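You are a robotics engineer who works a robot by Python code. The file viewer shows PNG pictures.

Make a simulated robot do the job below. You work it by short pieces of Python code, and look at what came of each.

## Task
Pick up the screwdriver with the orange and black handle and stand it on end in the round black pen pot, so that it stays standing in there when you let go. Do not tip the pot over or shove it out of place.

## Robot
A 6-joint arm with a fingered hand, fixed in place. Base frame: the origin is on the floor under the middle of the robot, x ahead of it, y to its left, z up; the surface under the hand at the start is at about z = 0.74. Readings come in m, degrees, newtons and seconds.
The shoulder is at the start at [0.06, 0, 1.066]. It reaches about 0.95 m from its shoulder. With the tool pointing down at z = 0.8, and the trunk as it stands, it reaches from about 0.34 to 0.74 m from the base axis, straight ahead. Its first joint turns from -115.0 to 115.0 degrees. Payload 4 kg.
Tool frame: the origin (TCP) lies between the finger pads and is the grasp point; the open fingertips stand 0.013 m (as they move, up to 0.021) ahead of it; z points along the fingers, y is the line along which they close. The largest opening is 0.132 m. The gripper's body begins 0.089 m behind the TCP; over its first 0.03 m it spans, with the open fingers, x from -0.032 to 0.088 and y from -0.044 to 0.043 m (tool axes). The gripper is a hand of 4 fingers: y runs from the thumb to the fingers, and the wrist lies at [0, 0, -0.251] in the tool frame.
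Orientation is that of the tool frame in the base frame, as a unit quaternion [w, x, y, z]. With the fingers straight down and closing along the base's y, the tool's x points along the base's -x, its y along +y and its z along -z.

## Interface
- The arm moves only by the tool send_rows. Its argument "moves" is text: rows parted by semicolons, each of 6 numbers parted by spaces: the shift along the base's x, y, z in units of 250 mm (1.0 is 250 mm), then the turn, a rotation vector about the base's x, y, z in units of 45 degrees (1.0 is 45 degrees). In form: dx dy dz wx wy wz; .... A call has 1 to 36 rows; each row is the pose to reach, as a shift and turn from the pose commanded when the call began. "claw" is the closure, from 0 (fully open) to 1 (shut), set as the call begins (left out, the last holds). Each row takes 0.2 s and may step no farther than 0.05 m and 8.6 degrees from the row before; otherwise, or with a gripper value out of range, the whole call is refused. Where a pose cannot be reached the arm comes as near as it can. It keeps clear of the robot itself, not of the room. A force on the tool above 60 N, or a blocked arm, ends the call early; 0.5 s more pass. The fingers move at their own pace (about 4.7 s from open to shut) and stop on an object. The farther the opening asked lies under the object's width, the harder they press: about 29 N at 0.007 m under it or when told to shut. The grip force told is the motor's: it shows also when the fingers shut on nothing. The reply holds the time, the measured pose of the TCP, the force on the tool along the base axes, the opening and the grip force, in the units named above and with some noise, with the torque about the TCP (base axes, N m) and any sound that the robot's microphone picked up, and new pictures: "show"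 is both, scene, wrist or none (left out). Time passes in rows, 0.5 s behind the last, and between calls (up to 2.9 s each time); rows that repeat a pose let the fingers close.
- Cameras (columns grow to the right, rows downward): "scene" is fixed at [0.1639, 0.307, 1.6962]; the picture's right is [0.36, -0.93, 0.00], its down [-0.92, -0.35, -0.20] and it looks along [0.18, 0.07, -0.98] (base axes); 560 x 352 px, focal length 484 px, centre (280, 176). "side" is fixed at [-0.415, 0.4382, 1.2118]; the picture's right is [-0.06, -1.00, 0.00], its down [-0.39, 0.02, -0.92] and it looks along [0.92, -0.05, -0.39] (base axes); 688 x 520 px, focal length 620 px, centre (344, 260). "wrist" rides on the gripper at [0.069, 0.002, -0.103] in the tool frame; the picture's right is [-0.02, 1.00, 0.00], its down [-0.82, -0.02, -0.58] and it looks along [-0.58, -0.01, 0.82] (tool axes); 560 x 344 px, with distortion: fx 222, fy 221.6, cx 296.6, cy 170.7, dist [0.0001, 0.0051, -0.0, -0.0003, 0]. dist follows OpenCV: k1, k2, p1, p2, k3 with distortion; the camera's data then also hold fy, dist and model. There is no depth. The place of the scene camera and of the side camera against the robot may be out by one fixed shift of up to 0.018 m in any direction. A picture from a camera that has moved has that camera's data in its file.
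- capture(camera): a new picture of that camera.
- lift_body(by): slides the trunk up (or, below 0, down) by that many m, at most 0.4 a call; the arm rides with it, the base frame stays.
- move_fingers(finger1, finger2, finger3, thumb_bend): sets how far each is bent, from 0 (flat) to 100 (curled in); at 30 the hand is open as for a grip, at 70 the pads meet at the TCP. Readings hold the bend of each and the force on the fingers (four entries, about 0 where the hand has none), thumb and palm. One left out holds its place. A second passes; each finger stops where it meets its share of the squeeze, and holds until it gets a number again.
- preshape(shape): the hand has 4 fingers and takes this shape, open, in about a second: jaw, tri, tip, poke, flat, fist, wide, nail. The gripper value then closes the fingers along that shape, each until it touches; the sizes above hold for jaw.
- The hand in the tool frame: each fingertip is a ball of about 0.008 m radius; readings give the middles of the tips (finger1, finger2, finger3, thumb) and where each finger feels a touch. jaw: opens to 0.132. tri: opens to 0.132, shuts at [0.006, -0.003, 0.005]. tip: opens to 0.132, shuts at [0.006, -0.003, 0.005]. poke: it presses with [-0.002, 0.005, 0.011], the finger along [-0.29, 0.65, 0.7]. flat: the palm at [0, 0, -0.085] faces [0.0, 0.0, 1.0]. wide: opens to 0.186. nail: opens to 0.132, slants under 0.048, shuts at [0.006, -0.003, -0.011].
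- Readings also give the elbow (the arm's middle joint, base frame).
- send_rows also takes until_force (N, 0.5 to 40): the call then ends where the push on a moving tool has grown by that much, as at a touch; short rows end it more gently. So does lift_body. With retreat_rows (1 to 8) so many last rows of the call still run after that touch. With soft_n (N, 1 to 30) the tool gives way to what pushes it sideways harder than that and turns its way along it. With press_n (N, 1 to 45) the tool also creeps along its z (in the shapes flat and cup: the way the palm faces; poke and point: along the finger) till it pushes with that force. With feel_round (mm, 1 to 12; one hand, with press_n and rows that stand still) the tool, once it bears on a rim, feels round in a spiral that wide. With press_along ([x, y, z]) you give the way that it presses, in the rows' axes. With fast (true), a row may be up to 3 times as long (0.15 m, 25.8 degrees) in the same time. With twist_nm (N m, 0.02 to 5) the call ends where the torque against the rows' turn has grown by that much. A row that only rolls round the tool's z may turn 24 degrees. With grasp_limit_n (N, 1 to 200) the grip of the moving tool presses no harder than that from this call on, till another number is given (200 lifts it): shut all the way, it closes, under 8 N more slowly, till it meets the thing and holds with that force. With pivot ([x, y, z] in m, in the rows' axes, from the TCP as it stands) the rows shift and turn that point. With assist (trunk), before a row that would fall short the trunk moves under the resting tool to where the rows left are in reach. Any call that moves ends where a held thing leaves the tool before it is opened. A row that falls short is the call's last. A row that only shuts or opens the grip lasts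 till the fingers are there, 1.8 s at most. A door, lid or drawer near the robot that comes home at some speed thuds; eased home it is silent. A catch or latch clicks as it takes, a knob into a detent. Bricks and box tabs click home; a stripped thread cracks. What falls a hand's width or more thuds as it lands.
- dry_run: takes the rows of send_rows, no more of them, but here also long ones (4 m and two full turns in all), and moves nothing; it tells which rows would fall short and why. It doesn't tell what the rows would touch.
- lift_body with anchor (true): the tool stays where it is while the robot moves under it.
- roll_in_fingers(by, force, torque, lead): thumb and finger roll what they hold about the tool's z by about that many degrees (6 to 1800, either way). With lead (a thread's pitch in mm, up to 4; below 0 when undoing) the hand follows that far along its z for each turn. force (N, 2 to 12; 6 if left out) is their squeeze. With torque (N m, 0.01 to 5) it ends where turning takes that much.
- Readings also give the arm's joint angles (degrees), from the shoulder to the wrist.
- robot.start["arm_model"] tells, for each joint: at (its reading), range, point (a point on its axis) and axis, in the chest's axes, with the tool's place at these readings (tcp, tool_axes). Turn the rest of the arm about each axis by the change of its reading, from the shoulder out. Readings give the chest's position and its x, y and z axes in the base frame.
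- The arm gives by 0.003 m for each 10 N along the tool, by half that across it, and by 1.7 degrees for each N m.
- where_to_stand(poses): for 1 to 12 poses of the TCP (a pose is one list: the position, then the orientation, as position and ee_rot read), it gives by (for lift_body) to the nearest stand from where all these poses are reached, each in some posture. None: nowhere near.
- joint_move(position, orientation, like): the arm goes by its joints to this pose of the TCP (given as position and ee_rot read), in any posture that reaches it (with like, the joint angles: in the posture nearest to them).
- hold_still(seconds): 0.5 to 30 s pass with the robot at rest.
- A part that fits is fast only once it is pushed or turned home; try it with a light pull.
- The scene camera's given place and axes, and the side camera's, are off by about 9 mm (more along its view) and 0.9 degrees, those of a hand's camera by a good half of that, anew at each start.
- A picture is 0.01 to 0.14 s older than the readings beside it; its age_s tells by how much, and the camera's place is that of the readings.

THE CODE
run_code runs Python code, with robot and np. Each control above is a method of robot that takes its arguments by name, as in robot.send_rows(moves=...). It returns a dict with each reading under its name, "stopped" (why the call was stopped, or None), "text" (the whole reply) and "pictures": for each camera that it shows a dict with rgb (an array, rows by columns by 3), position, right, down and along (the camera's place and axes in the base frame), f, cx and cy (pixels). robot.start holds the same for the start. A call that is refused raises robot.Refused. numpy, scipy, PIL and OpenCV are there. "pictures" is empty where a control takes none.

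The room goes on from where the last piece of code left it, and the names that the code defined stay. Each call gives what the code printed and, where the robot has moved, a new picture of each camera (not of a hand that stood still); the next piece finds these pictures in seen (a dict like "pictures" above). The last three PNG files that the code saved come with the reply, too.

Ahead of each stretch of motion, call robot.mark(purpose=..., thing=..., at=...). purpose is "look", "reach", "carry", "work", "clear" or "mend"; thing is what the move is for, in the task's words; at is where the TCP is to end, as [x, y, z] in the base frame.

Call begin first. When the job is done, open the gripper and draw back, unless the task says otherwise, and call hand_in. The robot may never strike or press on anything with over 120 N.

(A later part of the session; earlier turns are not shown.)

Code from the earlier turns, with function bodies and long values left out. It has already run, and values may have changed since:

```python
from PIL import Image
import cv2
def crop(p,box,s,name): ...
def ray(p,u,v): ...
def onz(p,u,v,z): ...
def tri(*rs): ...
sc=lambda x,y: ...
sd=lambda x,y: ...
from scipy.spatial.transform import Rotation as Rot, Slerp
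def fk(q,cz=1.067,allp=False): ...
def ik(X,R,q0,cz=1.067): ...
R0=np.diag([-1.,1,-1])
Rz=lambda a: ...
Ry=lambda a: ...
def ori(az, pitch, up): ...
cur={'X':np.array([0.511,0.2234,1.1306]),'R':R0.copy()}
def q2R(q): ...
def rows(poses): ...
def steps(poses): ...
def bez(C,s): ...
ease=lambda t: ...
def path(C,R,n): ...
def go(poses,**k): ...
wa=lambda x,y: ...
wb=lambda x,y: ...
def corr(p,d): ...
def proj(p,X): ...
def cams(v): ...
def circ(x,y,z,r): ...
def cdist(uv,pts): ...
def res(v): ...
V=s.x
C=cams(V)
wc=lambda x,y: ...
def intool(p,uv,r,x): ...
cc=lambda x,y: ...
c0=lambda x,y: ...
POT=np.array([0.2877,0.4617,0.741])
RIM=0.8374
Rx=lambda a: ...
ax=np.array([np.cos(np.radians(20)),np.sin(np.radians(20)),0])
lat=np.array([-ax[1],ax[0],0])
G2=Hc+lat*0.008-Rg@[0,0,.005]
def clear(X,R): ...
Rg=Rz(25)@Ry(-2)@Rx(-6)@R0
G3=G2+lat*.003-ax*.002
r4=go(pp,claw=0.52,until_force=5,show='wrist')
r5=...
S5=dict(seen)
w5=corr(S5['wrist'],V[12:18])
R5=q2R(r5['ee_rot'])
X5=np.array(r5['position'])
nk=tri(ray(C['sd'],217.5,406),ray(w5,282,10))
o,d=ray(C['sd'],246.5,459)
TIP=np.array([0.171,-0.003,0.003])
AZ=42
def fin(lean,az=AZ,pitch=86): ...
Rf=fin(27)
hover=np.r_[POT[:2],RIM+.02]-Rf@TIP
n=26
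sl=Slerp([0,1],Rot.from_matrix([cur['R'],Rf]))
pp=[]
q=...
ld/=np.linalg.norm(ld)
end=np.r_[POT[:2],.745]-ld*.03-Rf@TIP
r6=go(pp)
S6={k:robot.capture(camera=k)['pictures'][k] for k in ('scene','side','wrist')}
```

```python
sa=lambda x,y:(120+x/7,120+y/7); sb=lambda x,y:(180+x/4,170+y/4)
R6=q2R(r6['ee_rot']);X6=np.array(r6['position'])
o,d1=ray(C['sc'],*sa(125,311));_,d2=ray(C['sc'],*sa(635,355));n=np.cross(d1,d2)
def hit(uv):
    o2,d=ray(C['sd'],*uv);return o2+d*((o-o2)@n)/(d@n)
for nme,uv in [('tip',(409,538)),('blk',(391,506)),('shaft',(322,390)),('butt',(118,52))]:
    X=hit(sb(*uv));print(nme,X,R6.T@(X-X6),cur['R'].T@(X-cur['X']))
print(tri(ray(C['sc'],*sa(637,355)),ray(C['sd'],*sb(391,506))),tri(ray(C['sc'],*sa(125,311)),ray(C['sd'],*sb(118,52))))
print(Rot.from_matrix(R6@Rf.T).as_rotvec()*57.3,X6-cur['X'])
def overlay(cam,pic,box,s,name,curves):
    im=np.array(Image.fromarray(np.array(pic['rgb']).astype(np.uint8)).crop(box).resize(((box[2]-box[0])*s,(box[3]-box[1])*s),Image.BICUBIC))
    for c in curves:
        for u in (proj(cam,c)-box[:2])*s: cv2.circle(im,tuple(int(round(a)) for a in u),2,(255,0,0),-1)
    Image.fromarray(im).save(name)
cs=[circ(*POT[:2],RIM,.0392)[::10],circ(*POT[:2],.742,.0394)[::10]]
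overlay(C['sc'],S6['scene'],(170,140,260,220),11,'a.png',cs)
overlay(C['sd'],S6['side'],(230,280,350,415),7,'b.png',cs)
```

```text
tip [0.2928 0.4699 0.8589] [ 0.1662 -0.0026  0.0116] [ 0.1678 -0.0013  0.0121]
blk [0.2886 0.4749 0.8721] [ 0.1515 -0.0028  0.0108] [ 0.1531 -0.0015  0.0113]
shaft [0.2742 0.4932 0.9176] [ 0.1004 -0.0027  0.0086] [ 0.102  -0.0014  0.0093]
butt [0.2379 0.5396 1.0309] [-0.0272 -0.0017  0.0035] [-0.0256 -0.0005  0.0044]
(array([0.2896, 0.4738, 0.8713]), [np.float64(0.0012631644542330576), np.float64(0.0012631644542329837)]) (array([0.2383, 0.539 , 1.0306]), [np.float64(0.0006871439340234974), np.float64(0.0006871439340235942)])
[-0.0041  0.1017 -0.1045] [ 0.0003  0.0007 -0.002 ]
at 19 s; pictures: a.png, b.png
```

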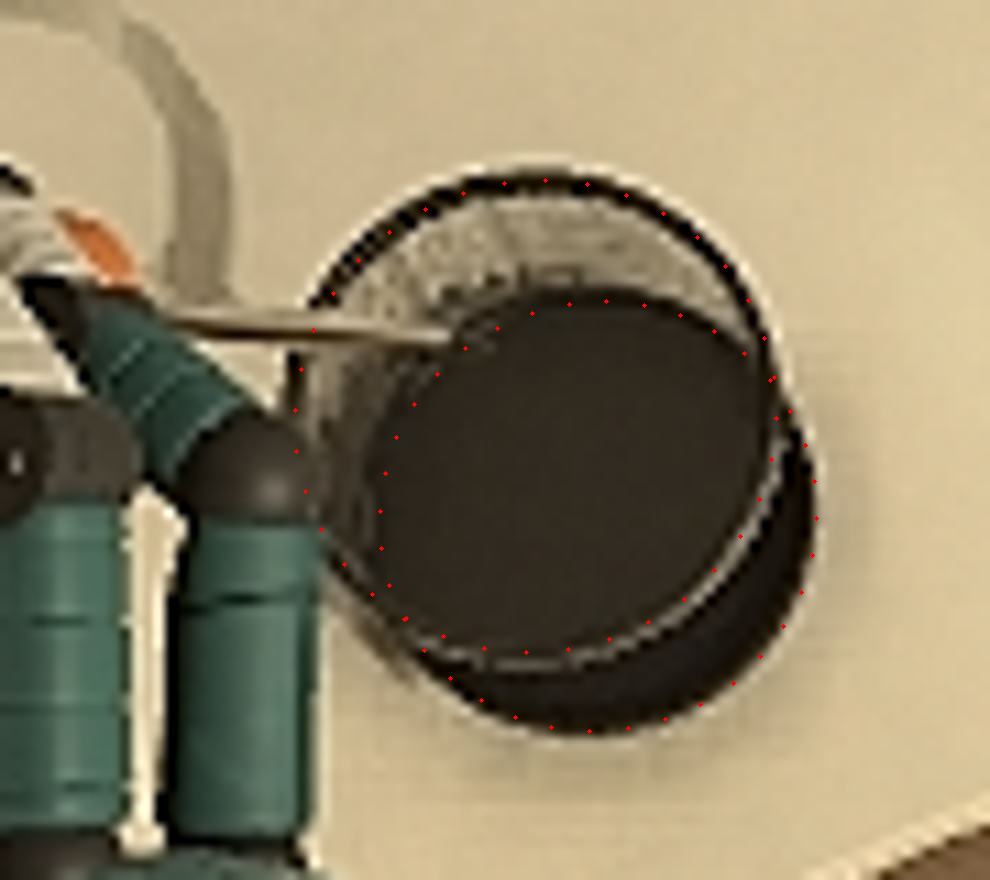

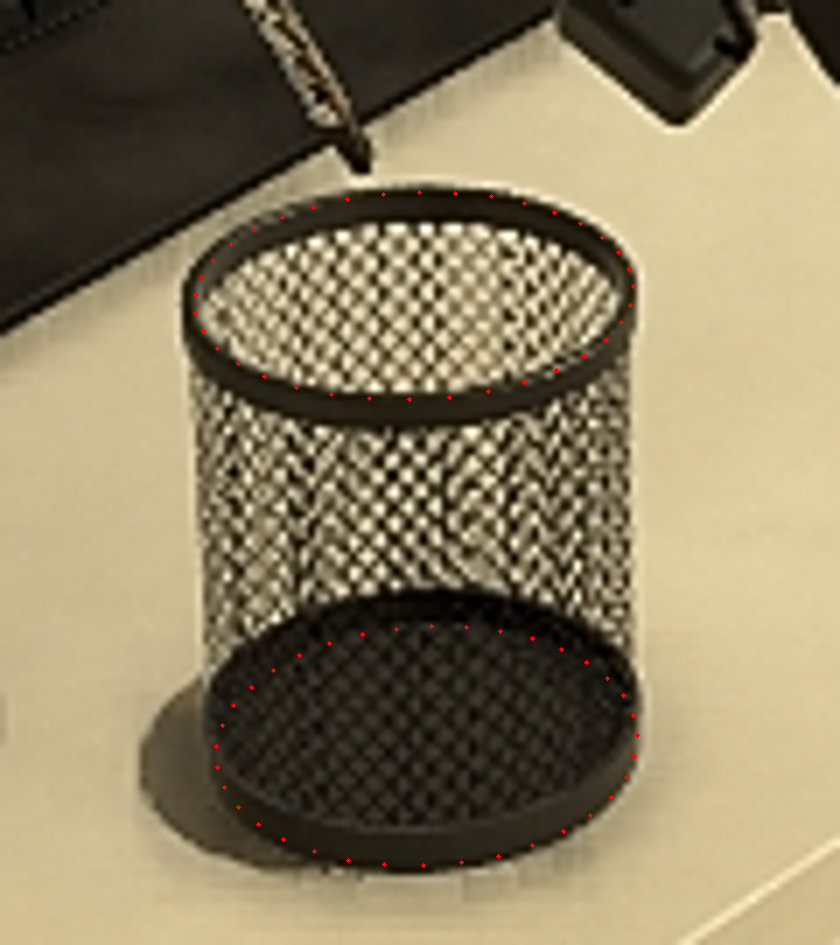

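```python
POT=np.array([0.2872,0.4622,0.741])
tip=np.array([0.2932,0.4694,0.8586]);upv=np.array([0.238,0.5393,1.0307])-tip;upv/=np.linalg.norm(upv)
ld=upv*[1,1,0];ld/=np.linalg.norm(ld);off=cur['X']-tip
def T(rad,z): return np.r_[POT[:2],z]+ld*rad+off
pp=path([T(-.008,.83),T(-.028,.80),T(-.028,.753)],Rf,12)
for X,R in pp:
    t=X-off;sh=t+upv*(RIM-t[2])/upv[2];cam=X+R@[.088,0,-.089]
    print(t,round(np.linalg.norm(t[:2]-POT[:2]),4),round(np.linalg.norm(sh[:2]-POT[:2]),4),round(np.linalg.norm(cam[:2]-POT[:2]),3))
robot.mark(purpose='carry',thing='screwdriver with the orange and black handle',at=T(-.028,.744).tolist())
r7=go(pp)
S7={k:robot.capture(camera=k)['pictures'][k] for k in ('scene','side')}
cs2=cs+[np.array([cur['X']-off+upv*a for a in (0,.05,.1)])]
overlay(C['sc'],S7['scene'],(150,130,260,230),9,'a.png',cs2)
overlay(C['sd'],S7['side'],(200,240,350,415),6,'b.png',cs2)
```

```text
[0.2932 0.4687 0.8571] 0.0088 0.0124 0.096
[0.2932 0.4667 0.8528] 0.0075 0.0111 0.097
[0.2935 0.4634 0.8459] 0.0064 0.0093 0.097
[0.2945 0.4592 0.8366] 0.0079 0.0076 0.098
[0.2963 0.4544 0.8254] 0.0119 0.006 0.098
[0.2985 0.4498 0.8127] 0.0168 0.0041 0.098
[0.3008 0.4458 0.799 ] 0.0213 0.0015 0.098
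[0.3026 0.4429 0.7853] 0.0247 0.0022 0.098
[0.3038 0.4412 0.7726] 0.0268 0.0067 0.098
[0.3044 0.4404 0.7622] 0.0277 0.0112 0.098
[0.3045 0.4402 0.7554] 0.028 0.0145 0.098
[0.3046 0.4402 0.753 ] 0.028 0.0157 0.098
time_s: 22.0
position: [0.2536, 0.4986, 0.9034]
ee_rot: [0.681, -0.402, 0.608, 0.077]
ft_force: [0.3, -0.1, -0.2]
wrist_torque: [-0.01, 0.01, 0.0]
gripper_width: 0.0256
grip_force: 20.1
shape: jaw
bend: [64.0, 65.0, 64.0, 61.0]
finger forces: [17.9, 17.5, 17.3, 0.0, 17.8, 0.0]
fingertips: [[0.0184, 0.0195, 0.0047], [-0.0179, 0.0165, 0.005], [-0.018, -0.0178, 0.0053], [0.017, -0.0211, 0.0052]]
touch: [[0.0182, 0.0134, 0.0038], [-0.0184, 0.0111, 0.0037], [-0.0181, -0.013, 0.0043], [0.018, -0.0177, 0.0056]]
joint angles: [-89.9, 61.4, 0.0, 130.2, -130.1, 94.0, 71.8]
elbow: [0.062, 0.3604, 1.2209]
joints allow a turn about the tool's z of: [100.0, -240.0]
trunk travel left (down, up): [-0.773, 0.217]
chest position: [-0.0009, -0.0011, 1.0676]
chest axes: [[1.0, 0.0, 0.0], [0.0, 1.0, 0.0], [0.0, 0.0, 1.0]]
at 22 s; pictures: scene, wrist, side, a.png, b.png
```

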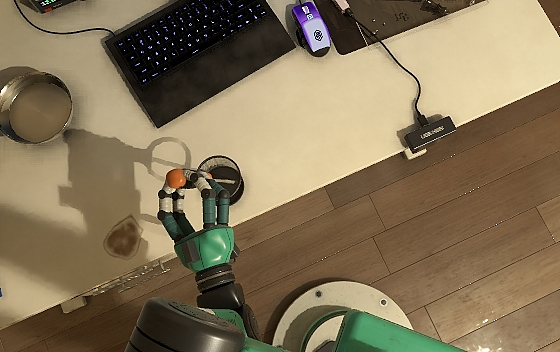

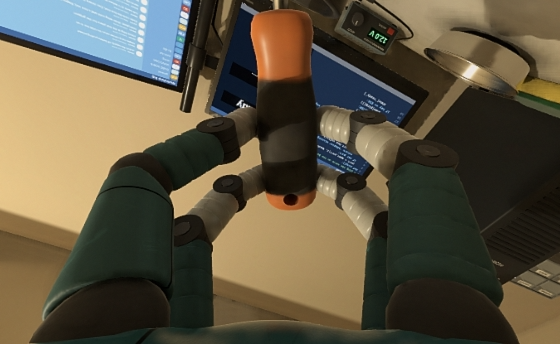

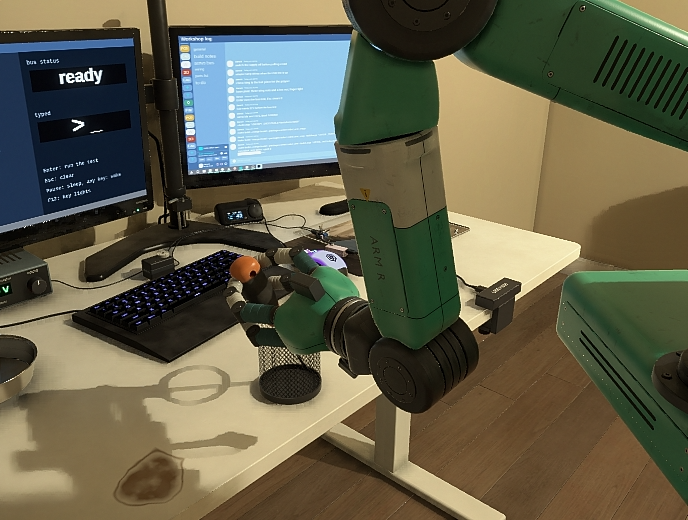

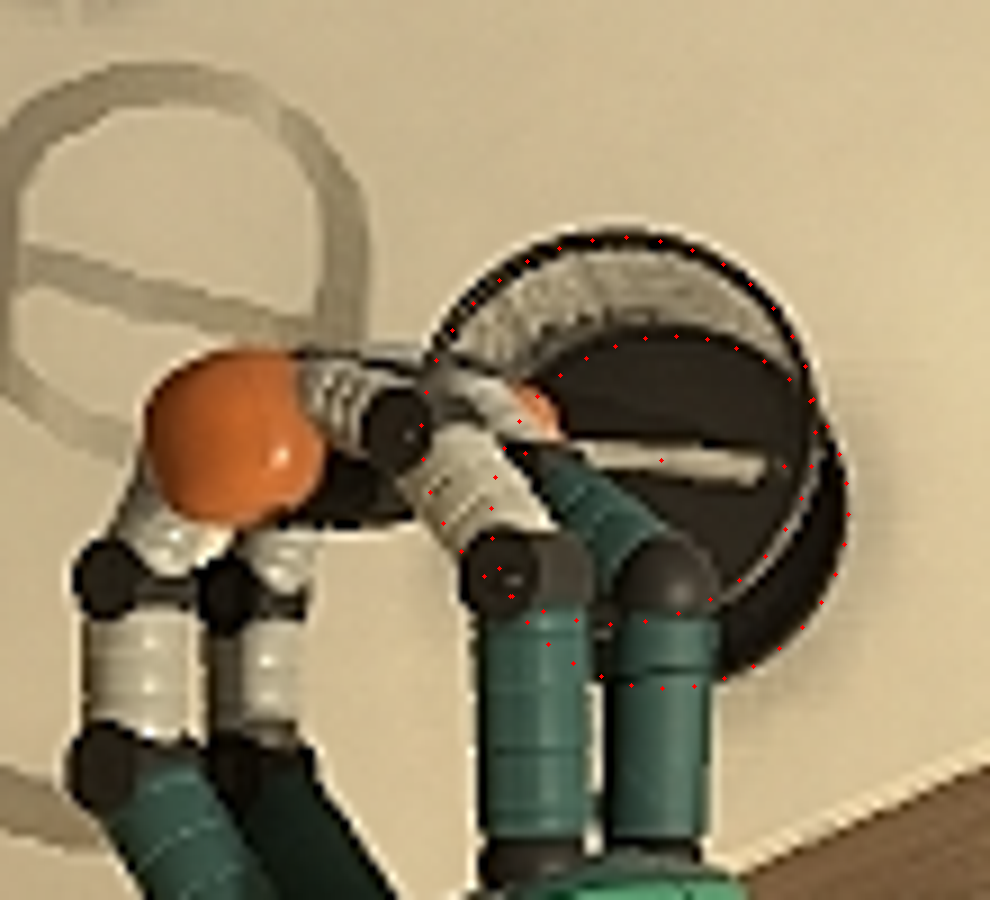

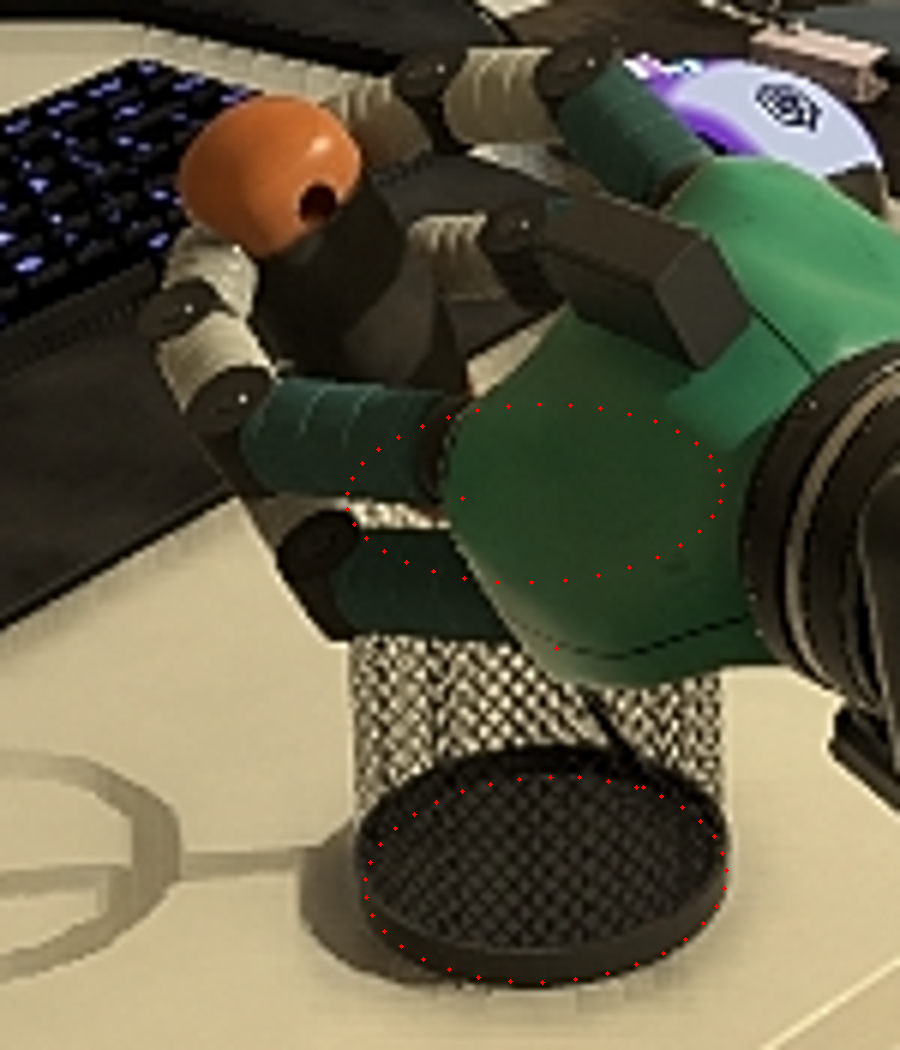

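```python
pp=[(cur['X']+np.array([0,0,-.0013*i])+ld*.0015*min(i/6,1),Rf) for i in range(1,12)]
r8=go(pp,until_force=2.0)
S8={k:robot.capture(camera=k)['pictures'][k] for k in ('scene','side')}
print('tip',np.array(r8['position'])-off)
overlay(C['sc'],S8['scene'],(150,130,260,230),9,'a.png',cs)
overlay(C['sd'],S8['side'],(200,240,350,415),6,'b.png',cs)
```

```text
time_s: 24.5
position: [0.2517, 0.4994, 0.8919]
ee_rot: [0.68, -0.404, 0.607, 0.076]
ft_force: [-0.5, 0.2, 0.1]
wrist_torque: [-0.01, 0.01, -0.02]
gripper_width: 0.0256
grip_force: 19.9
shape: jaw
bend: [64.0, 65.0, 64.0, 61.0]
finger forces: [17.9, 18.5, 17.6, 0.1, 18.8, 0.0]
fingertips: [[0.0184, 0.0195, 0.0047], [-0.0179, 0.0165, 0.005], [-0.018, -0.0178, 0.0053], [0.017, -0.0211, 0.0052]]
touch: [[0.0179, 0.0149, 0.0041], [-0.0179, 0.0116, 0.0036], [-0.0183, -0.0125, 0.0048], [0.0179, -0.017, 0.005]]
joint angles: [-90.1, 63.1, 0.0, 129.0, -129.9, 94.2, 72.0]
elbow: [0.0588, 0.3659, 1.2093]
joints allow a turn about the tool's z of: [100.0, -240.0]
trunk travel left (down, up): [-0.774, 0.216]
chest position: [-0.0009, -0.0011, 1.0676]
chest axes: [[1.0, 0.0, 0.0], [0.0, 1.0, 0.0], [0.0, 0.0, 1.0]]
stopped in row 10: the force on the tool changed by as much as was asked; the commanded pose now lies on the row's line, as far along as the tool got
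tip [0.3042 0.4415 0.7423]
at 24 s; pictures: scene, wrist, side, a.png, b.png
```

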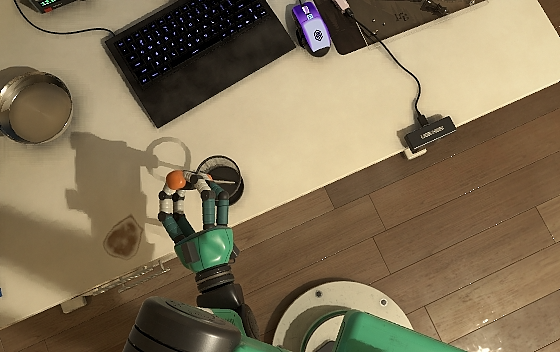

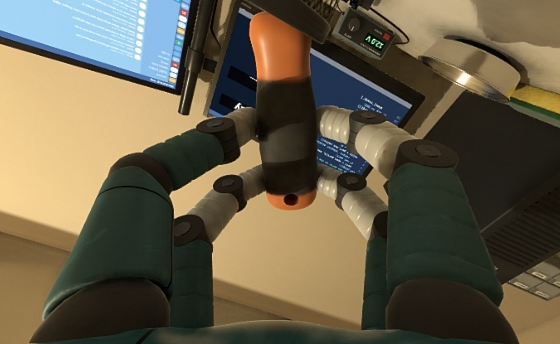

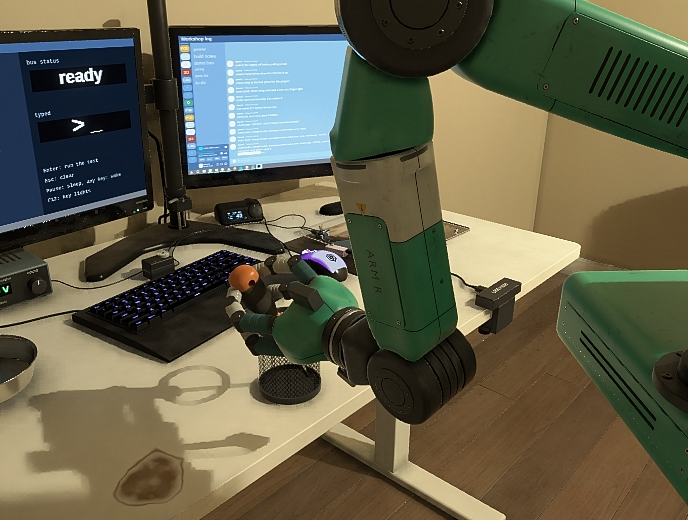

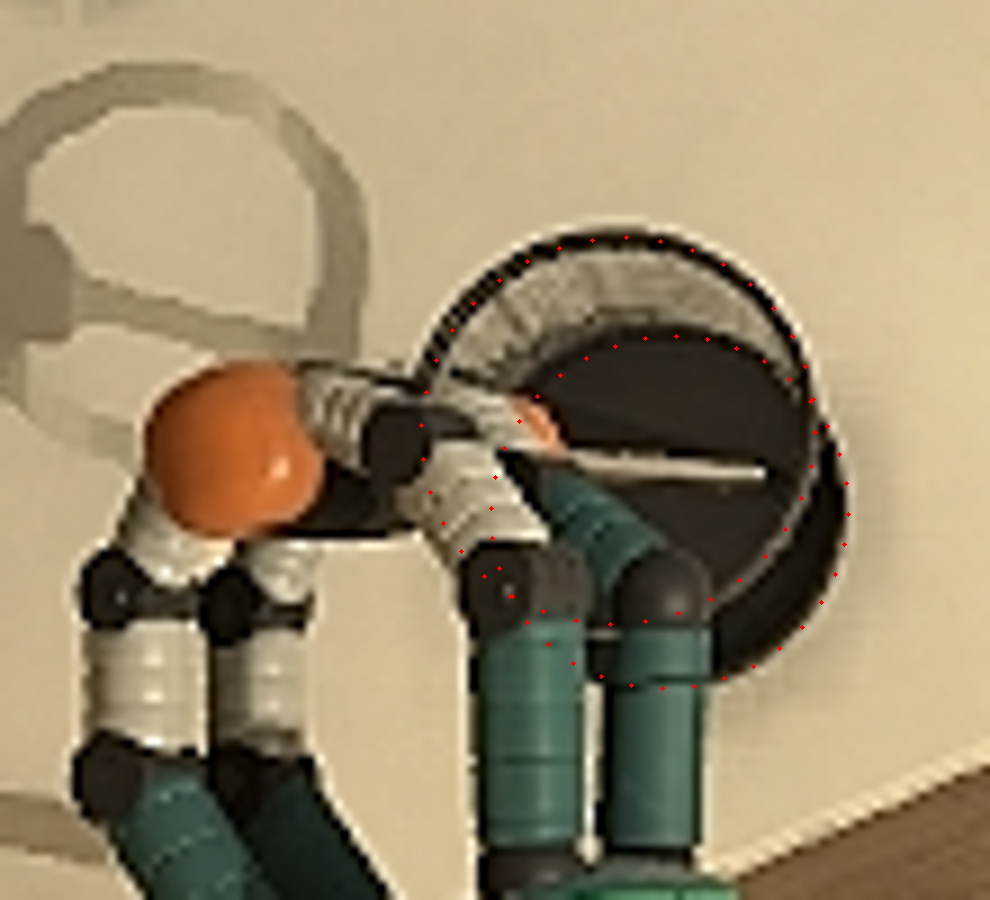

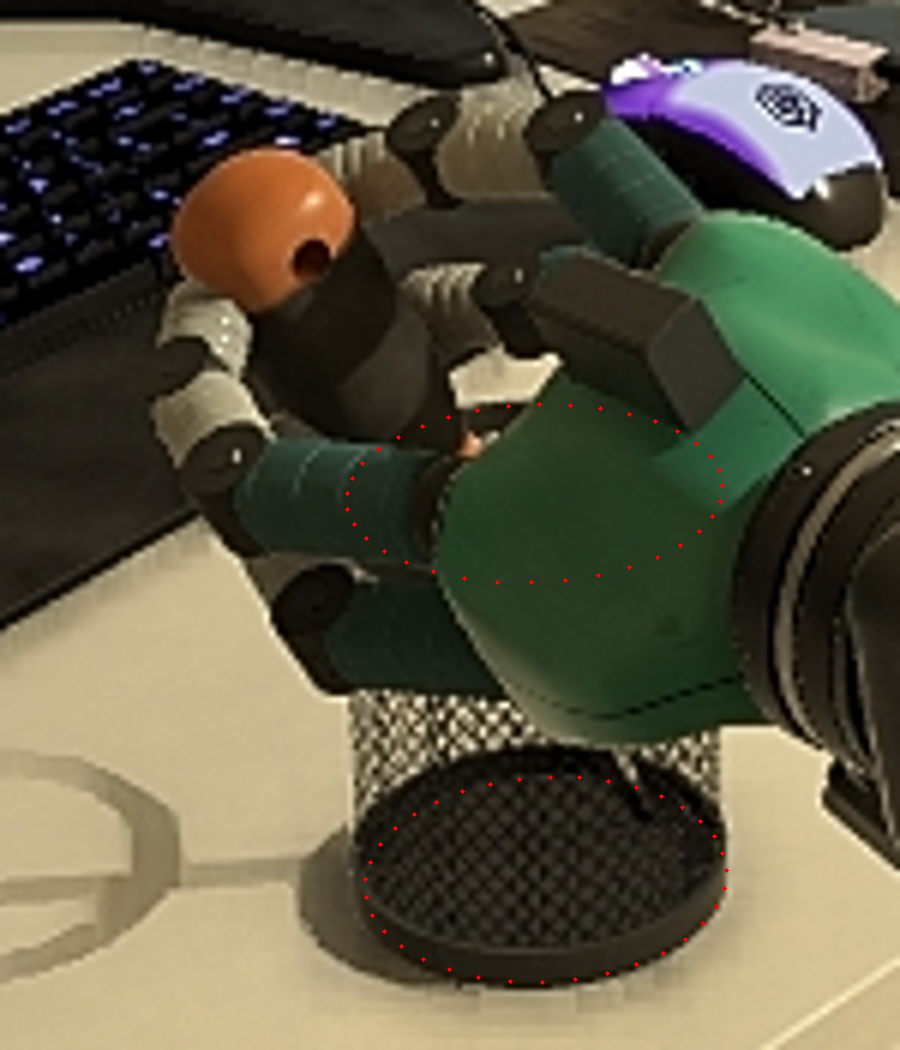

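```python
back=cur['X']-Rf[:,2]*.085+[0,0,.09]
robot.mark(purpose='clear',thing='screwdriver with the orange and black handle',at=back.tolist())
r9=go([(cur['X'],cur['R'])],claw=0.42)
S9={k:robot.capture(camera=k)['pictures'][k] for k in ('scene','side')}
overlay(C['sc'],S9['scene'],(140,130,260,230),8,'a.png',cs)
overlay(C['sd'],S9['side'],(200,240,350,415),6,'b.png',cs)
```

```text
time_s: 25.7
position: [0.2517, 0.4995, 0.8921]
ee_rot: [0.68, -0.403, 0.607, 0.078]
ft_force: [-0.1, -0.4, 0.2]
mean force: [-0.15, 0.07, -0.17]
wrist_torque: [0.01, 0.02, -0.01]
gripper_width: 0.0764
grip_force: 0.1
shape: jaw
bend: [47.0, 47.0, 47.0, 47.0]
finger forces: [0.1, 0.0, 0.0, 0.0, 0.0, 0.1]
fingertips: [[0.0181, 0.046, 0.005], [-0.0176, 0.0456, 0.0058], [-0.0188, -0.0456, 0.0044], [0.0182, -0.0458, 0.0053]]
joint angles: [-90.0, 63.1, 0.0, 129.0, -129.9, 94.2, 72.2]
elbow: [0.0588, 0.3659, 1.2093]
joints allow a turn about the tool's z of: [100.0, -240.0]
trunk travel left (down, up): [-0.774, 0.216]
chest position: [-0.0009, -0.0011, 1.0676]
chest axes: [[1.0, 0.0, 0.0], [0.0, 1.0, 0.0], [0.0, 0.0, 1.0]]
at 26 s; pictures: scene, wrist, side, a.png, b.png
```

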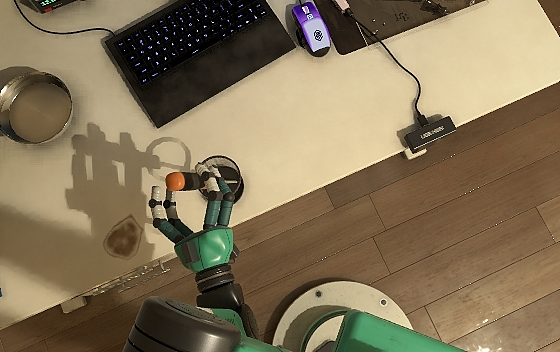

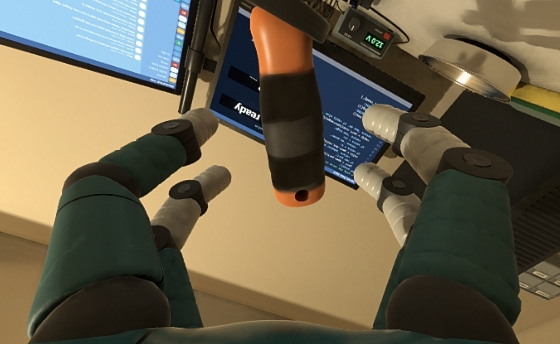

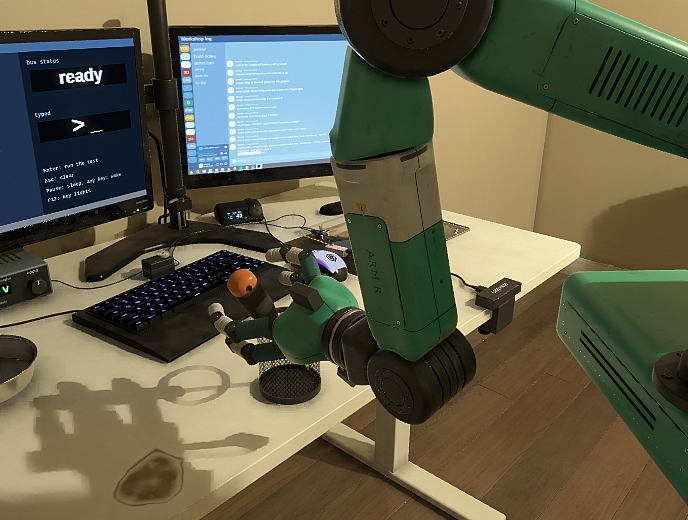

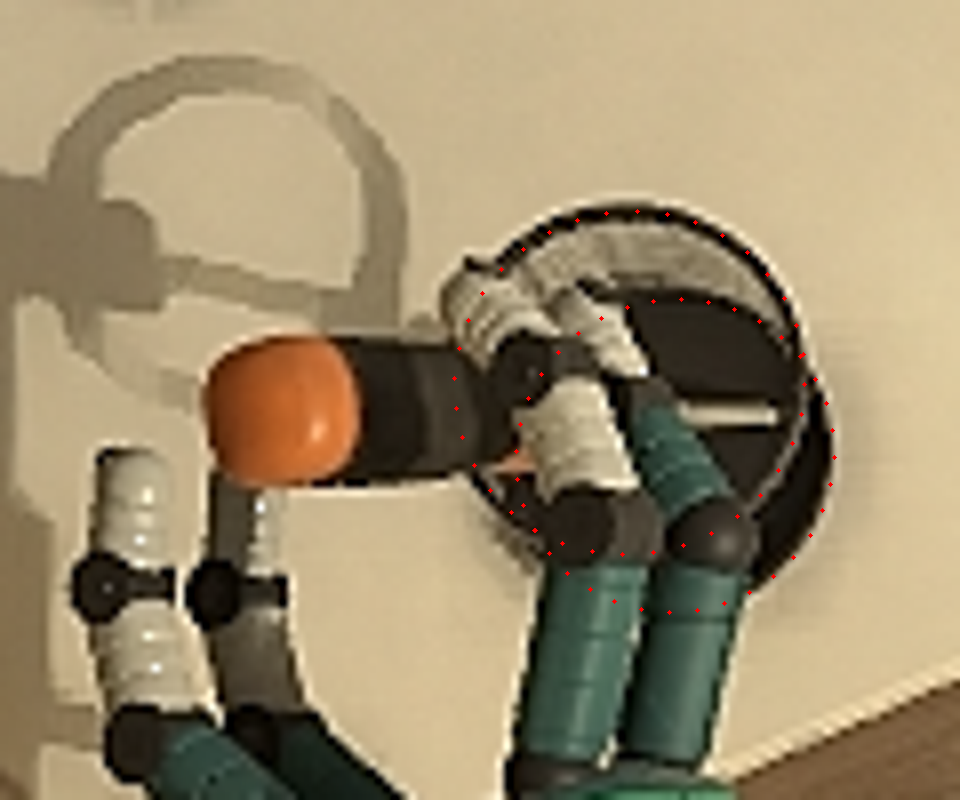

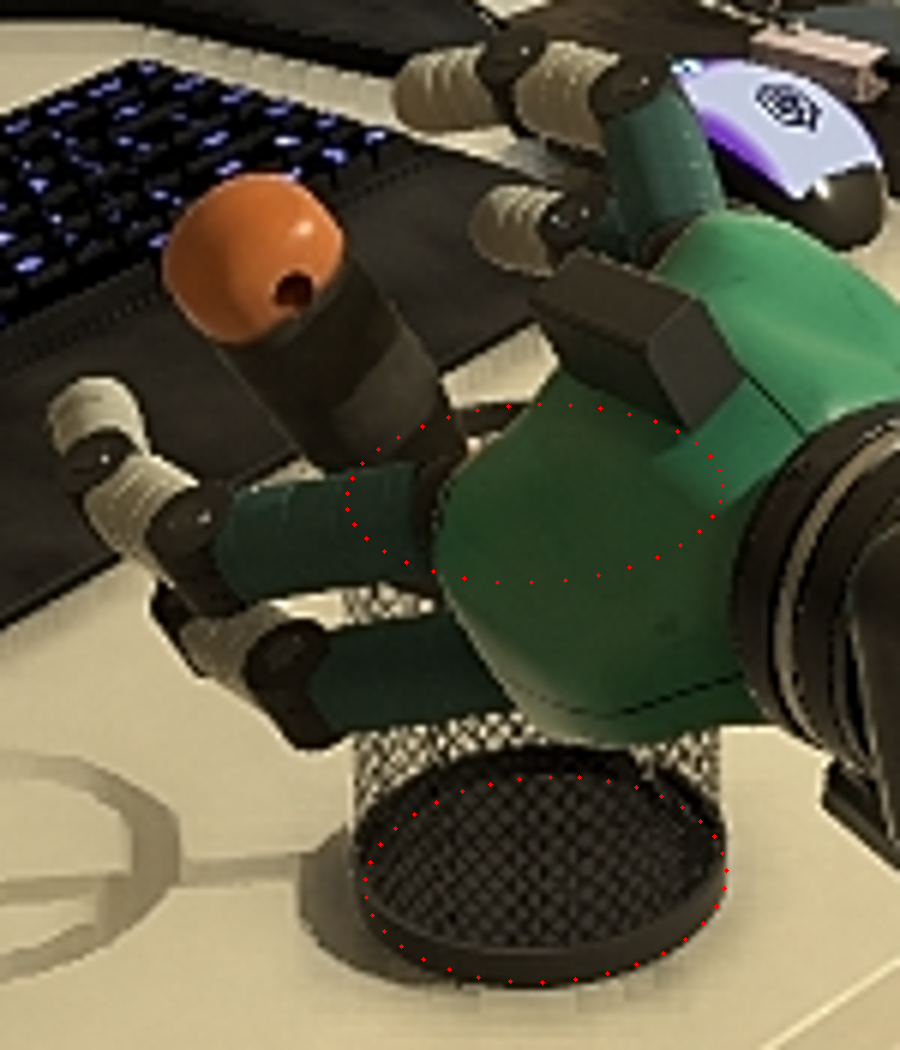

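```python
zb=-Rf[:,2];X=cur['X']
back=X+zb*.085+ld*.035+[0,0,.13]
pp=path([X+zb*.065,X+zb*.085+ld*.02+[0,0,.02],back],fin(12,36,66),14)
dd=robot.dry_run(moves=rows(pp));print(dd['text'],steps(pp))
butt=tri(ray(C['sc'],140+283/8,130+410/8),ray(C['sd'],200+254/6,240+258/6))[0]
l2=(butt-POT)*[1,1,0];l2/=np.linalg.norm(l2);t0=POT+[0,0,.002]-l2*.035
hp=np.array([t0+(butt-t0)*a for a in np.linspace(.52,1,15)])
F=np.array([[x,y,z] for x in(-.018,.018) for y,z in((.046,.005),(-.046,.005),(.053,-.017),(-.053,-.017),(.059,-.05),(-.059,-.05))])
cl=[np.linalg.norm((F@R.T+Xp)[:,None]-hp,axis=2).min()-.025 for Xp,R in pp];print(np.array(cl))
if 'every row is in reach' in dd['text'] and min(cl)>.012:
    robot.mark(purpose='clear',thing='screwdriver with the orange and black handle',at=back.tolist())
    r10=go(pp,claw=0.0)
    S10={k:robot.capture(camera=k)['pictures'][k] for k in ('scene','side')}
    overlay(C['sc'],S10['scene'],(140,130,260,230),8,'a.png',cs)
    overlay(C['sd'],S10['side'],(200,240,350,415),6,'b.png',cs)
```

```text
every row is in reach
fingertips at the last pose, as now bent (base frame): [[0.138, 0.504, 1.0], [0.147, 0.518, 1.032], [0.199, 0.445, 1.051], [0.191, 0.431, 1.019]] (np.float64(0.0212300834055693), np.float64(3.0236013585462485))
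[0.0181 0.0185 0.0209 0.0263 0.0341 0.0432 0.0531 0.0635 0.0714 0.0815
 0.0932 0.1044 0.1125 0.1154]
time_s: 28.9
position: [0.1636, 0.4722, 1.0257]
ee_rot: [0.544, -0.312, 0.774, 0.087]
ft_force: [-0.3, 0.8, -0.7]
wrist_torque: [-0.02, -0.02, -0.01]
gripper_width: 0.13
grip_force: 0.2
shape: jaw
bend: [30.0, 30.0, 30.0, 31.0]
finger forces: [0.0, 0.0, 0.0, 0.0, 0.0, 0.0]
fingertips: [[0.0183, 0.0737, 0.0055], [-0.0173, 0.0746, 0.005], [-0.0184, -0.0751, 0.0053], [0.0184, -0.0736, 0.0041]]
joint angles: [-105.0, 28.7, 0.0, 129.5, -95.7, 62.7, 53.5]
elbow: [-0.0007, 0.2131, 1.3903]
joints allow a turn about the tool's z of: [120.0, -220.0]
trunk travel left (down, up): [-0.774, 0.216]
chest position: [-0.0009, -0.001, 1.0676]
chest axes: [[1.0, 0.0, 0.0], [0.0, 1.0, -0.0001], [0.0, 0.0001, 1.0]]
at 29 s; pictures: scene, wrist, side, a.png, b.png
```

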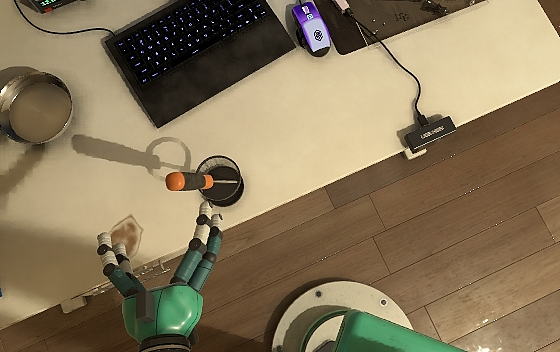

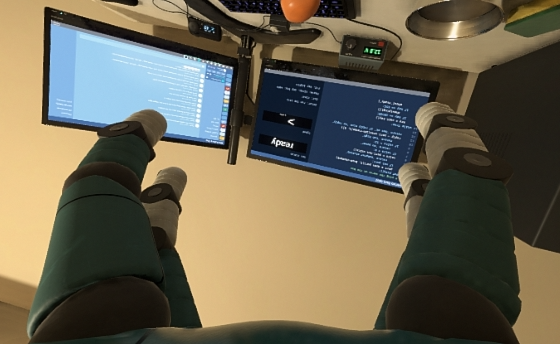

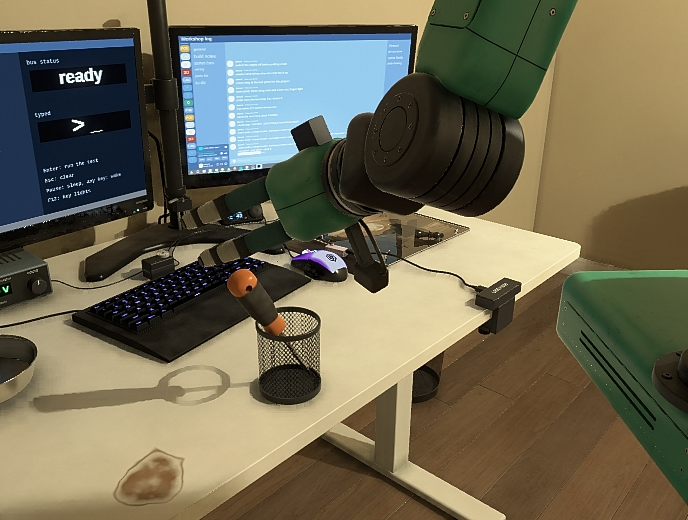

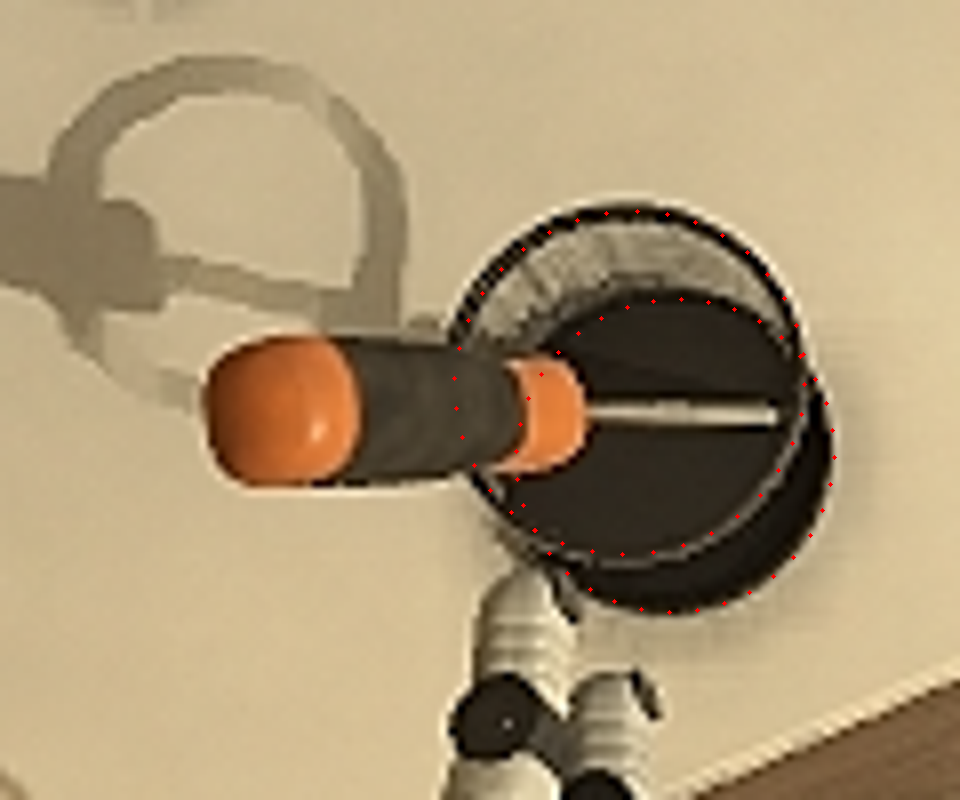

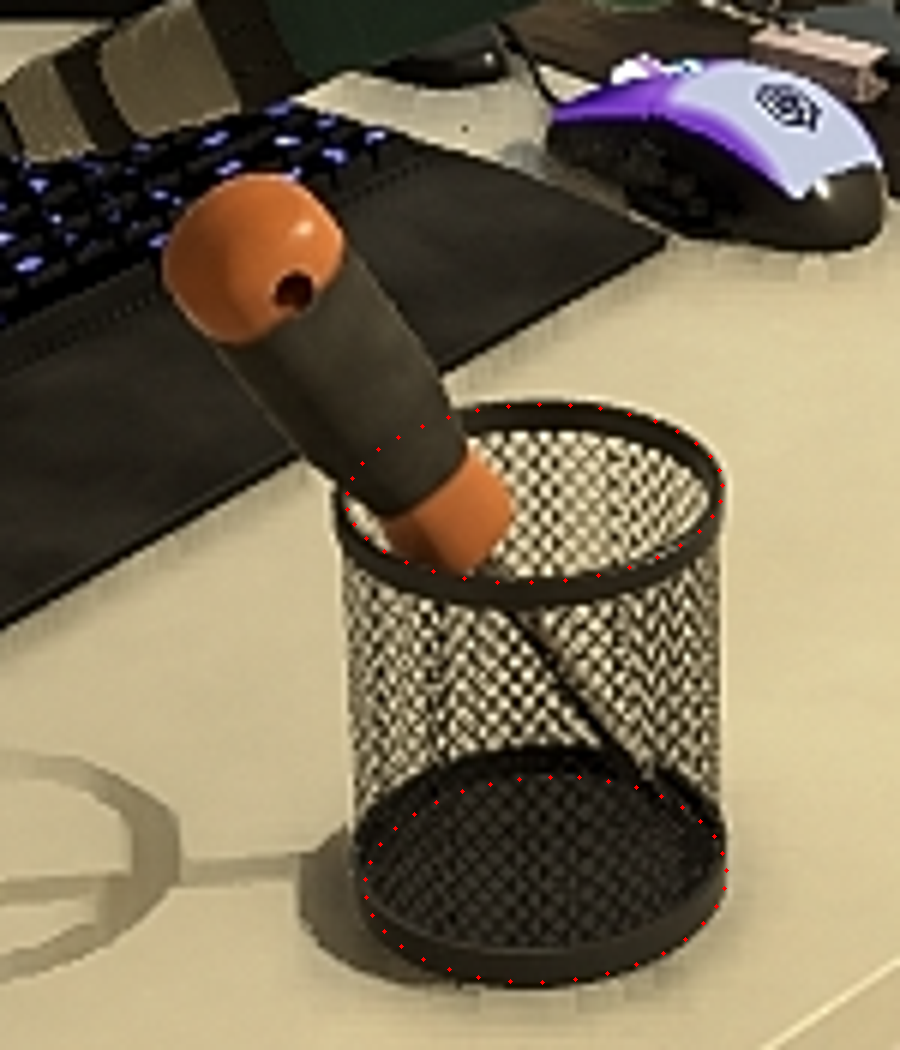

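```python
b=tri(ray(C['sc'],140+778/8,130+414/8),ray(C['sd'],200+652/6,240+778/6));a=butt-b[0];a/=np.linalg.norm(a)
print(b,butt,'lean',np.degrees(np.arccos(a[2])),'tip',butt-a*.194)
```

```text
(array([0.3042, 0.4389, 0.7557]), [np.float64(0.0006955637903607549), np.float64(0.0006955637903607047)]) [0.2468 0.5123 0.9102] lean 31.087074349273554 tip [0.3085 0.4334 0.7441]
at 29 s; pictures: none, as the robot has not moved
```

Request:
hand_in()

```text
Handed in.
```

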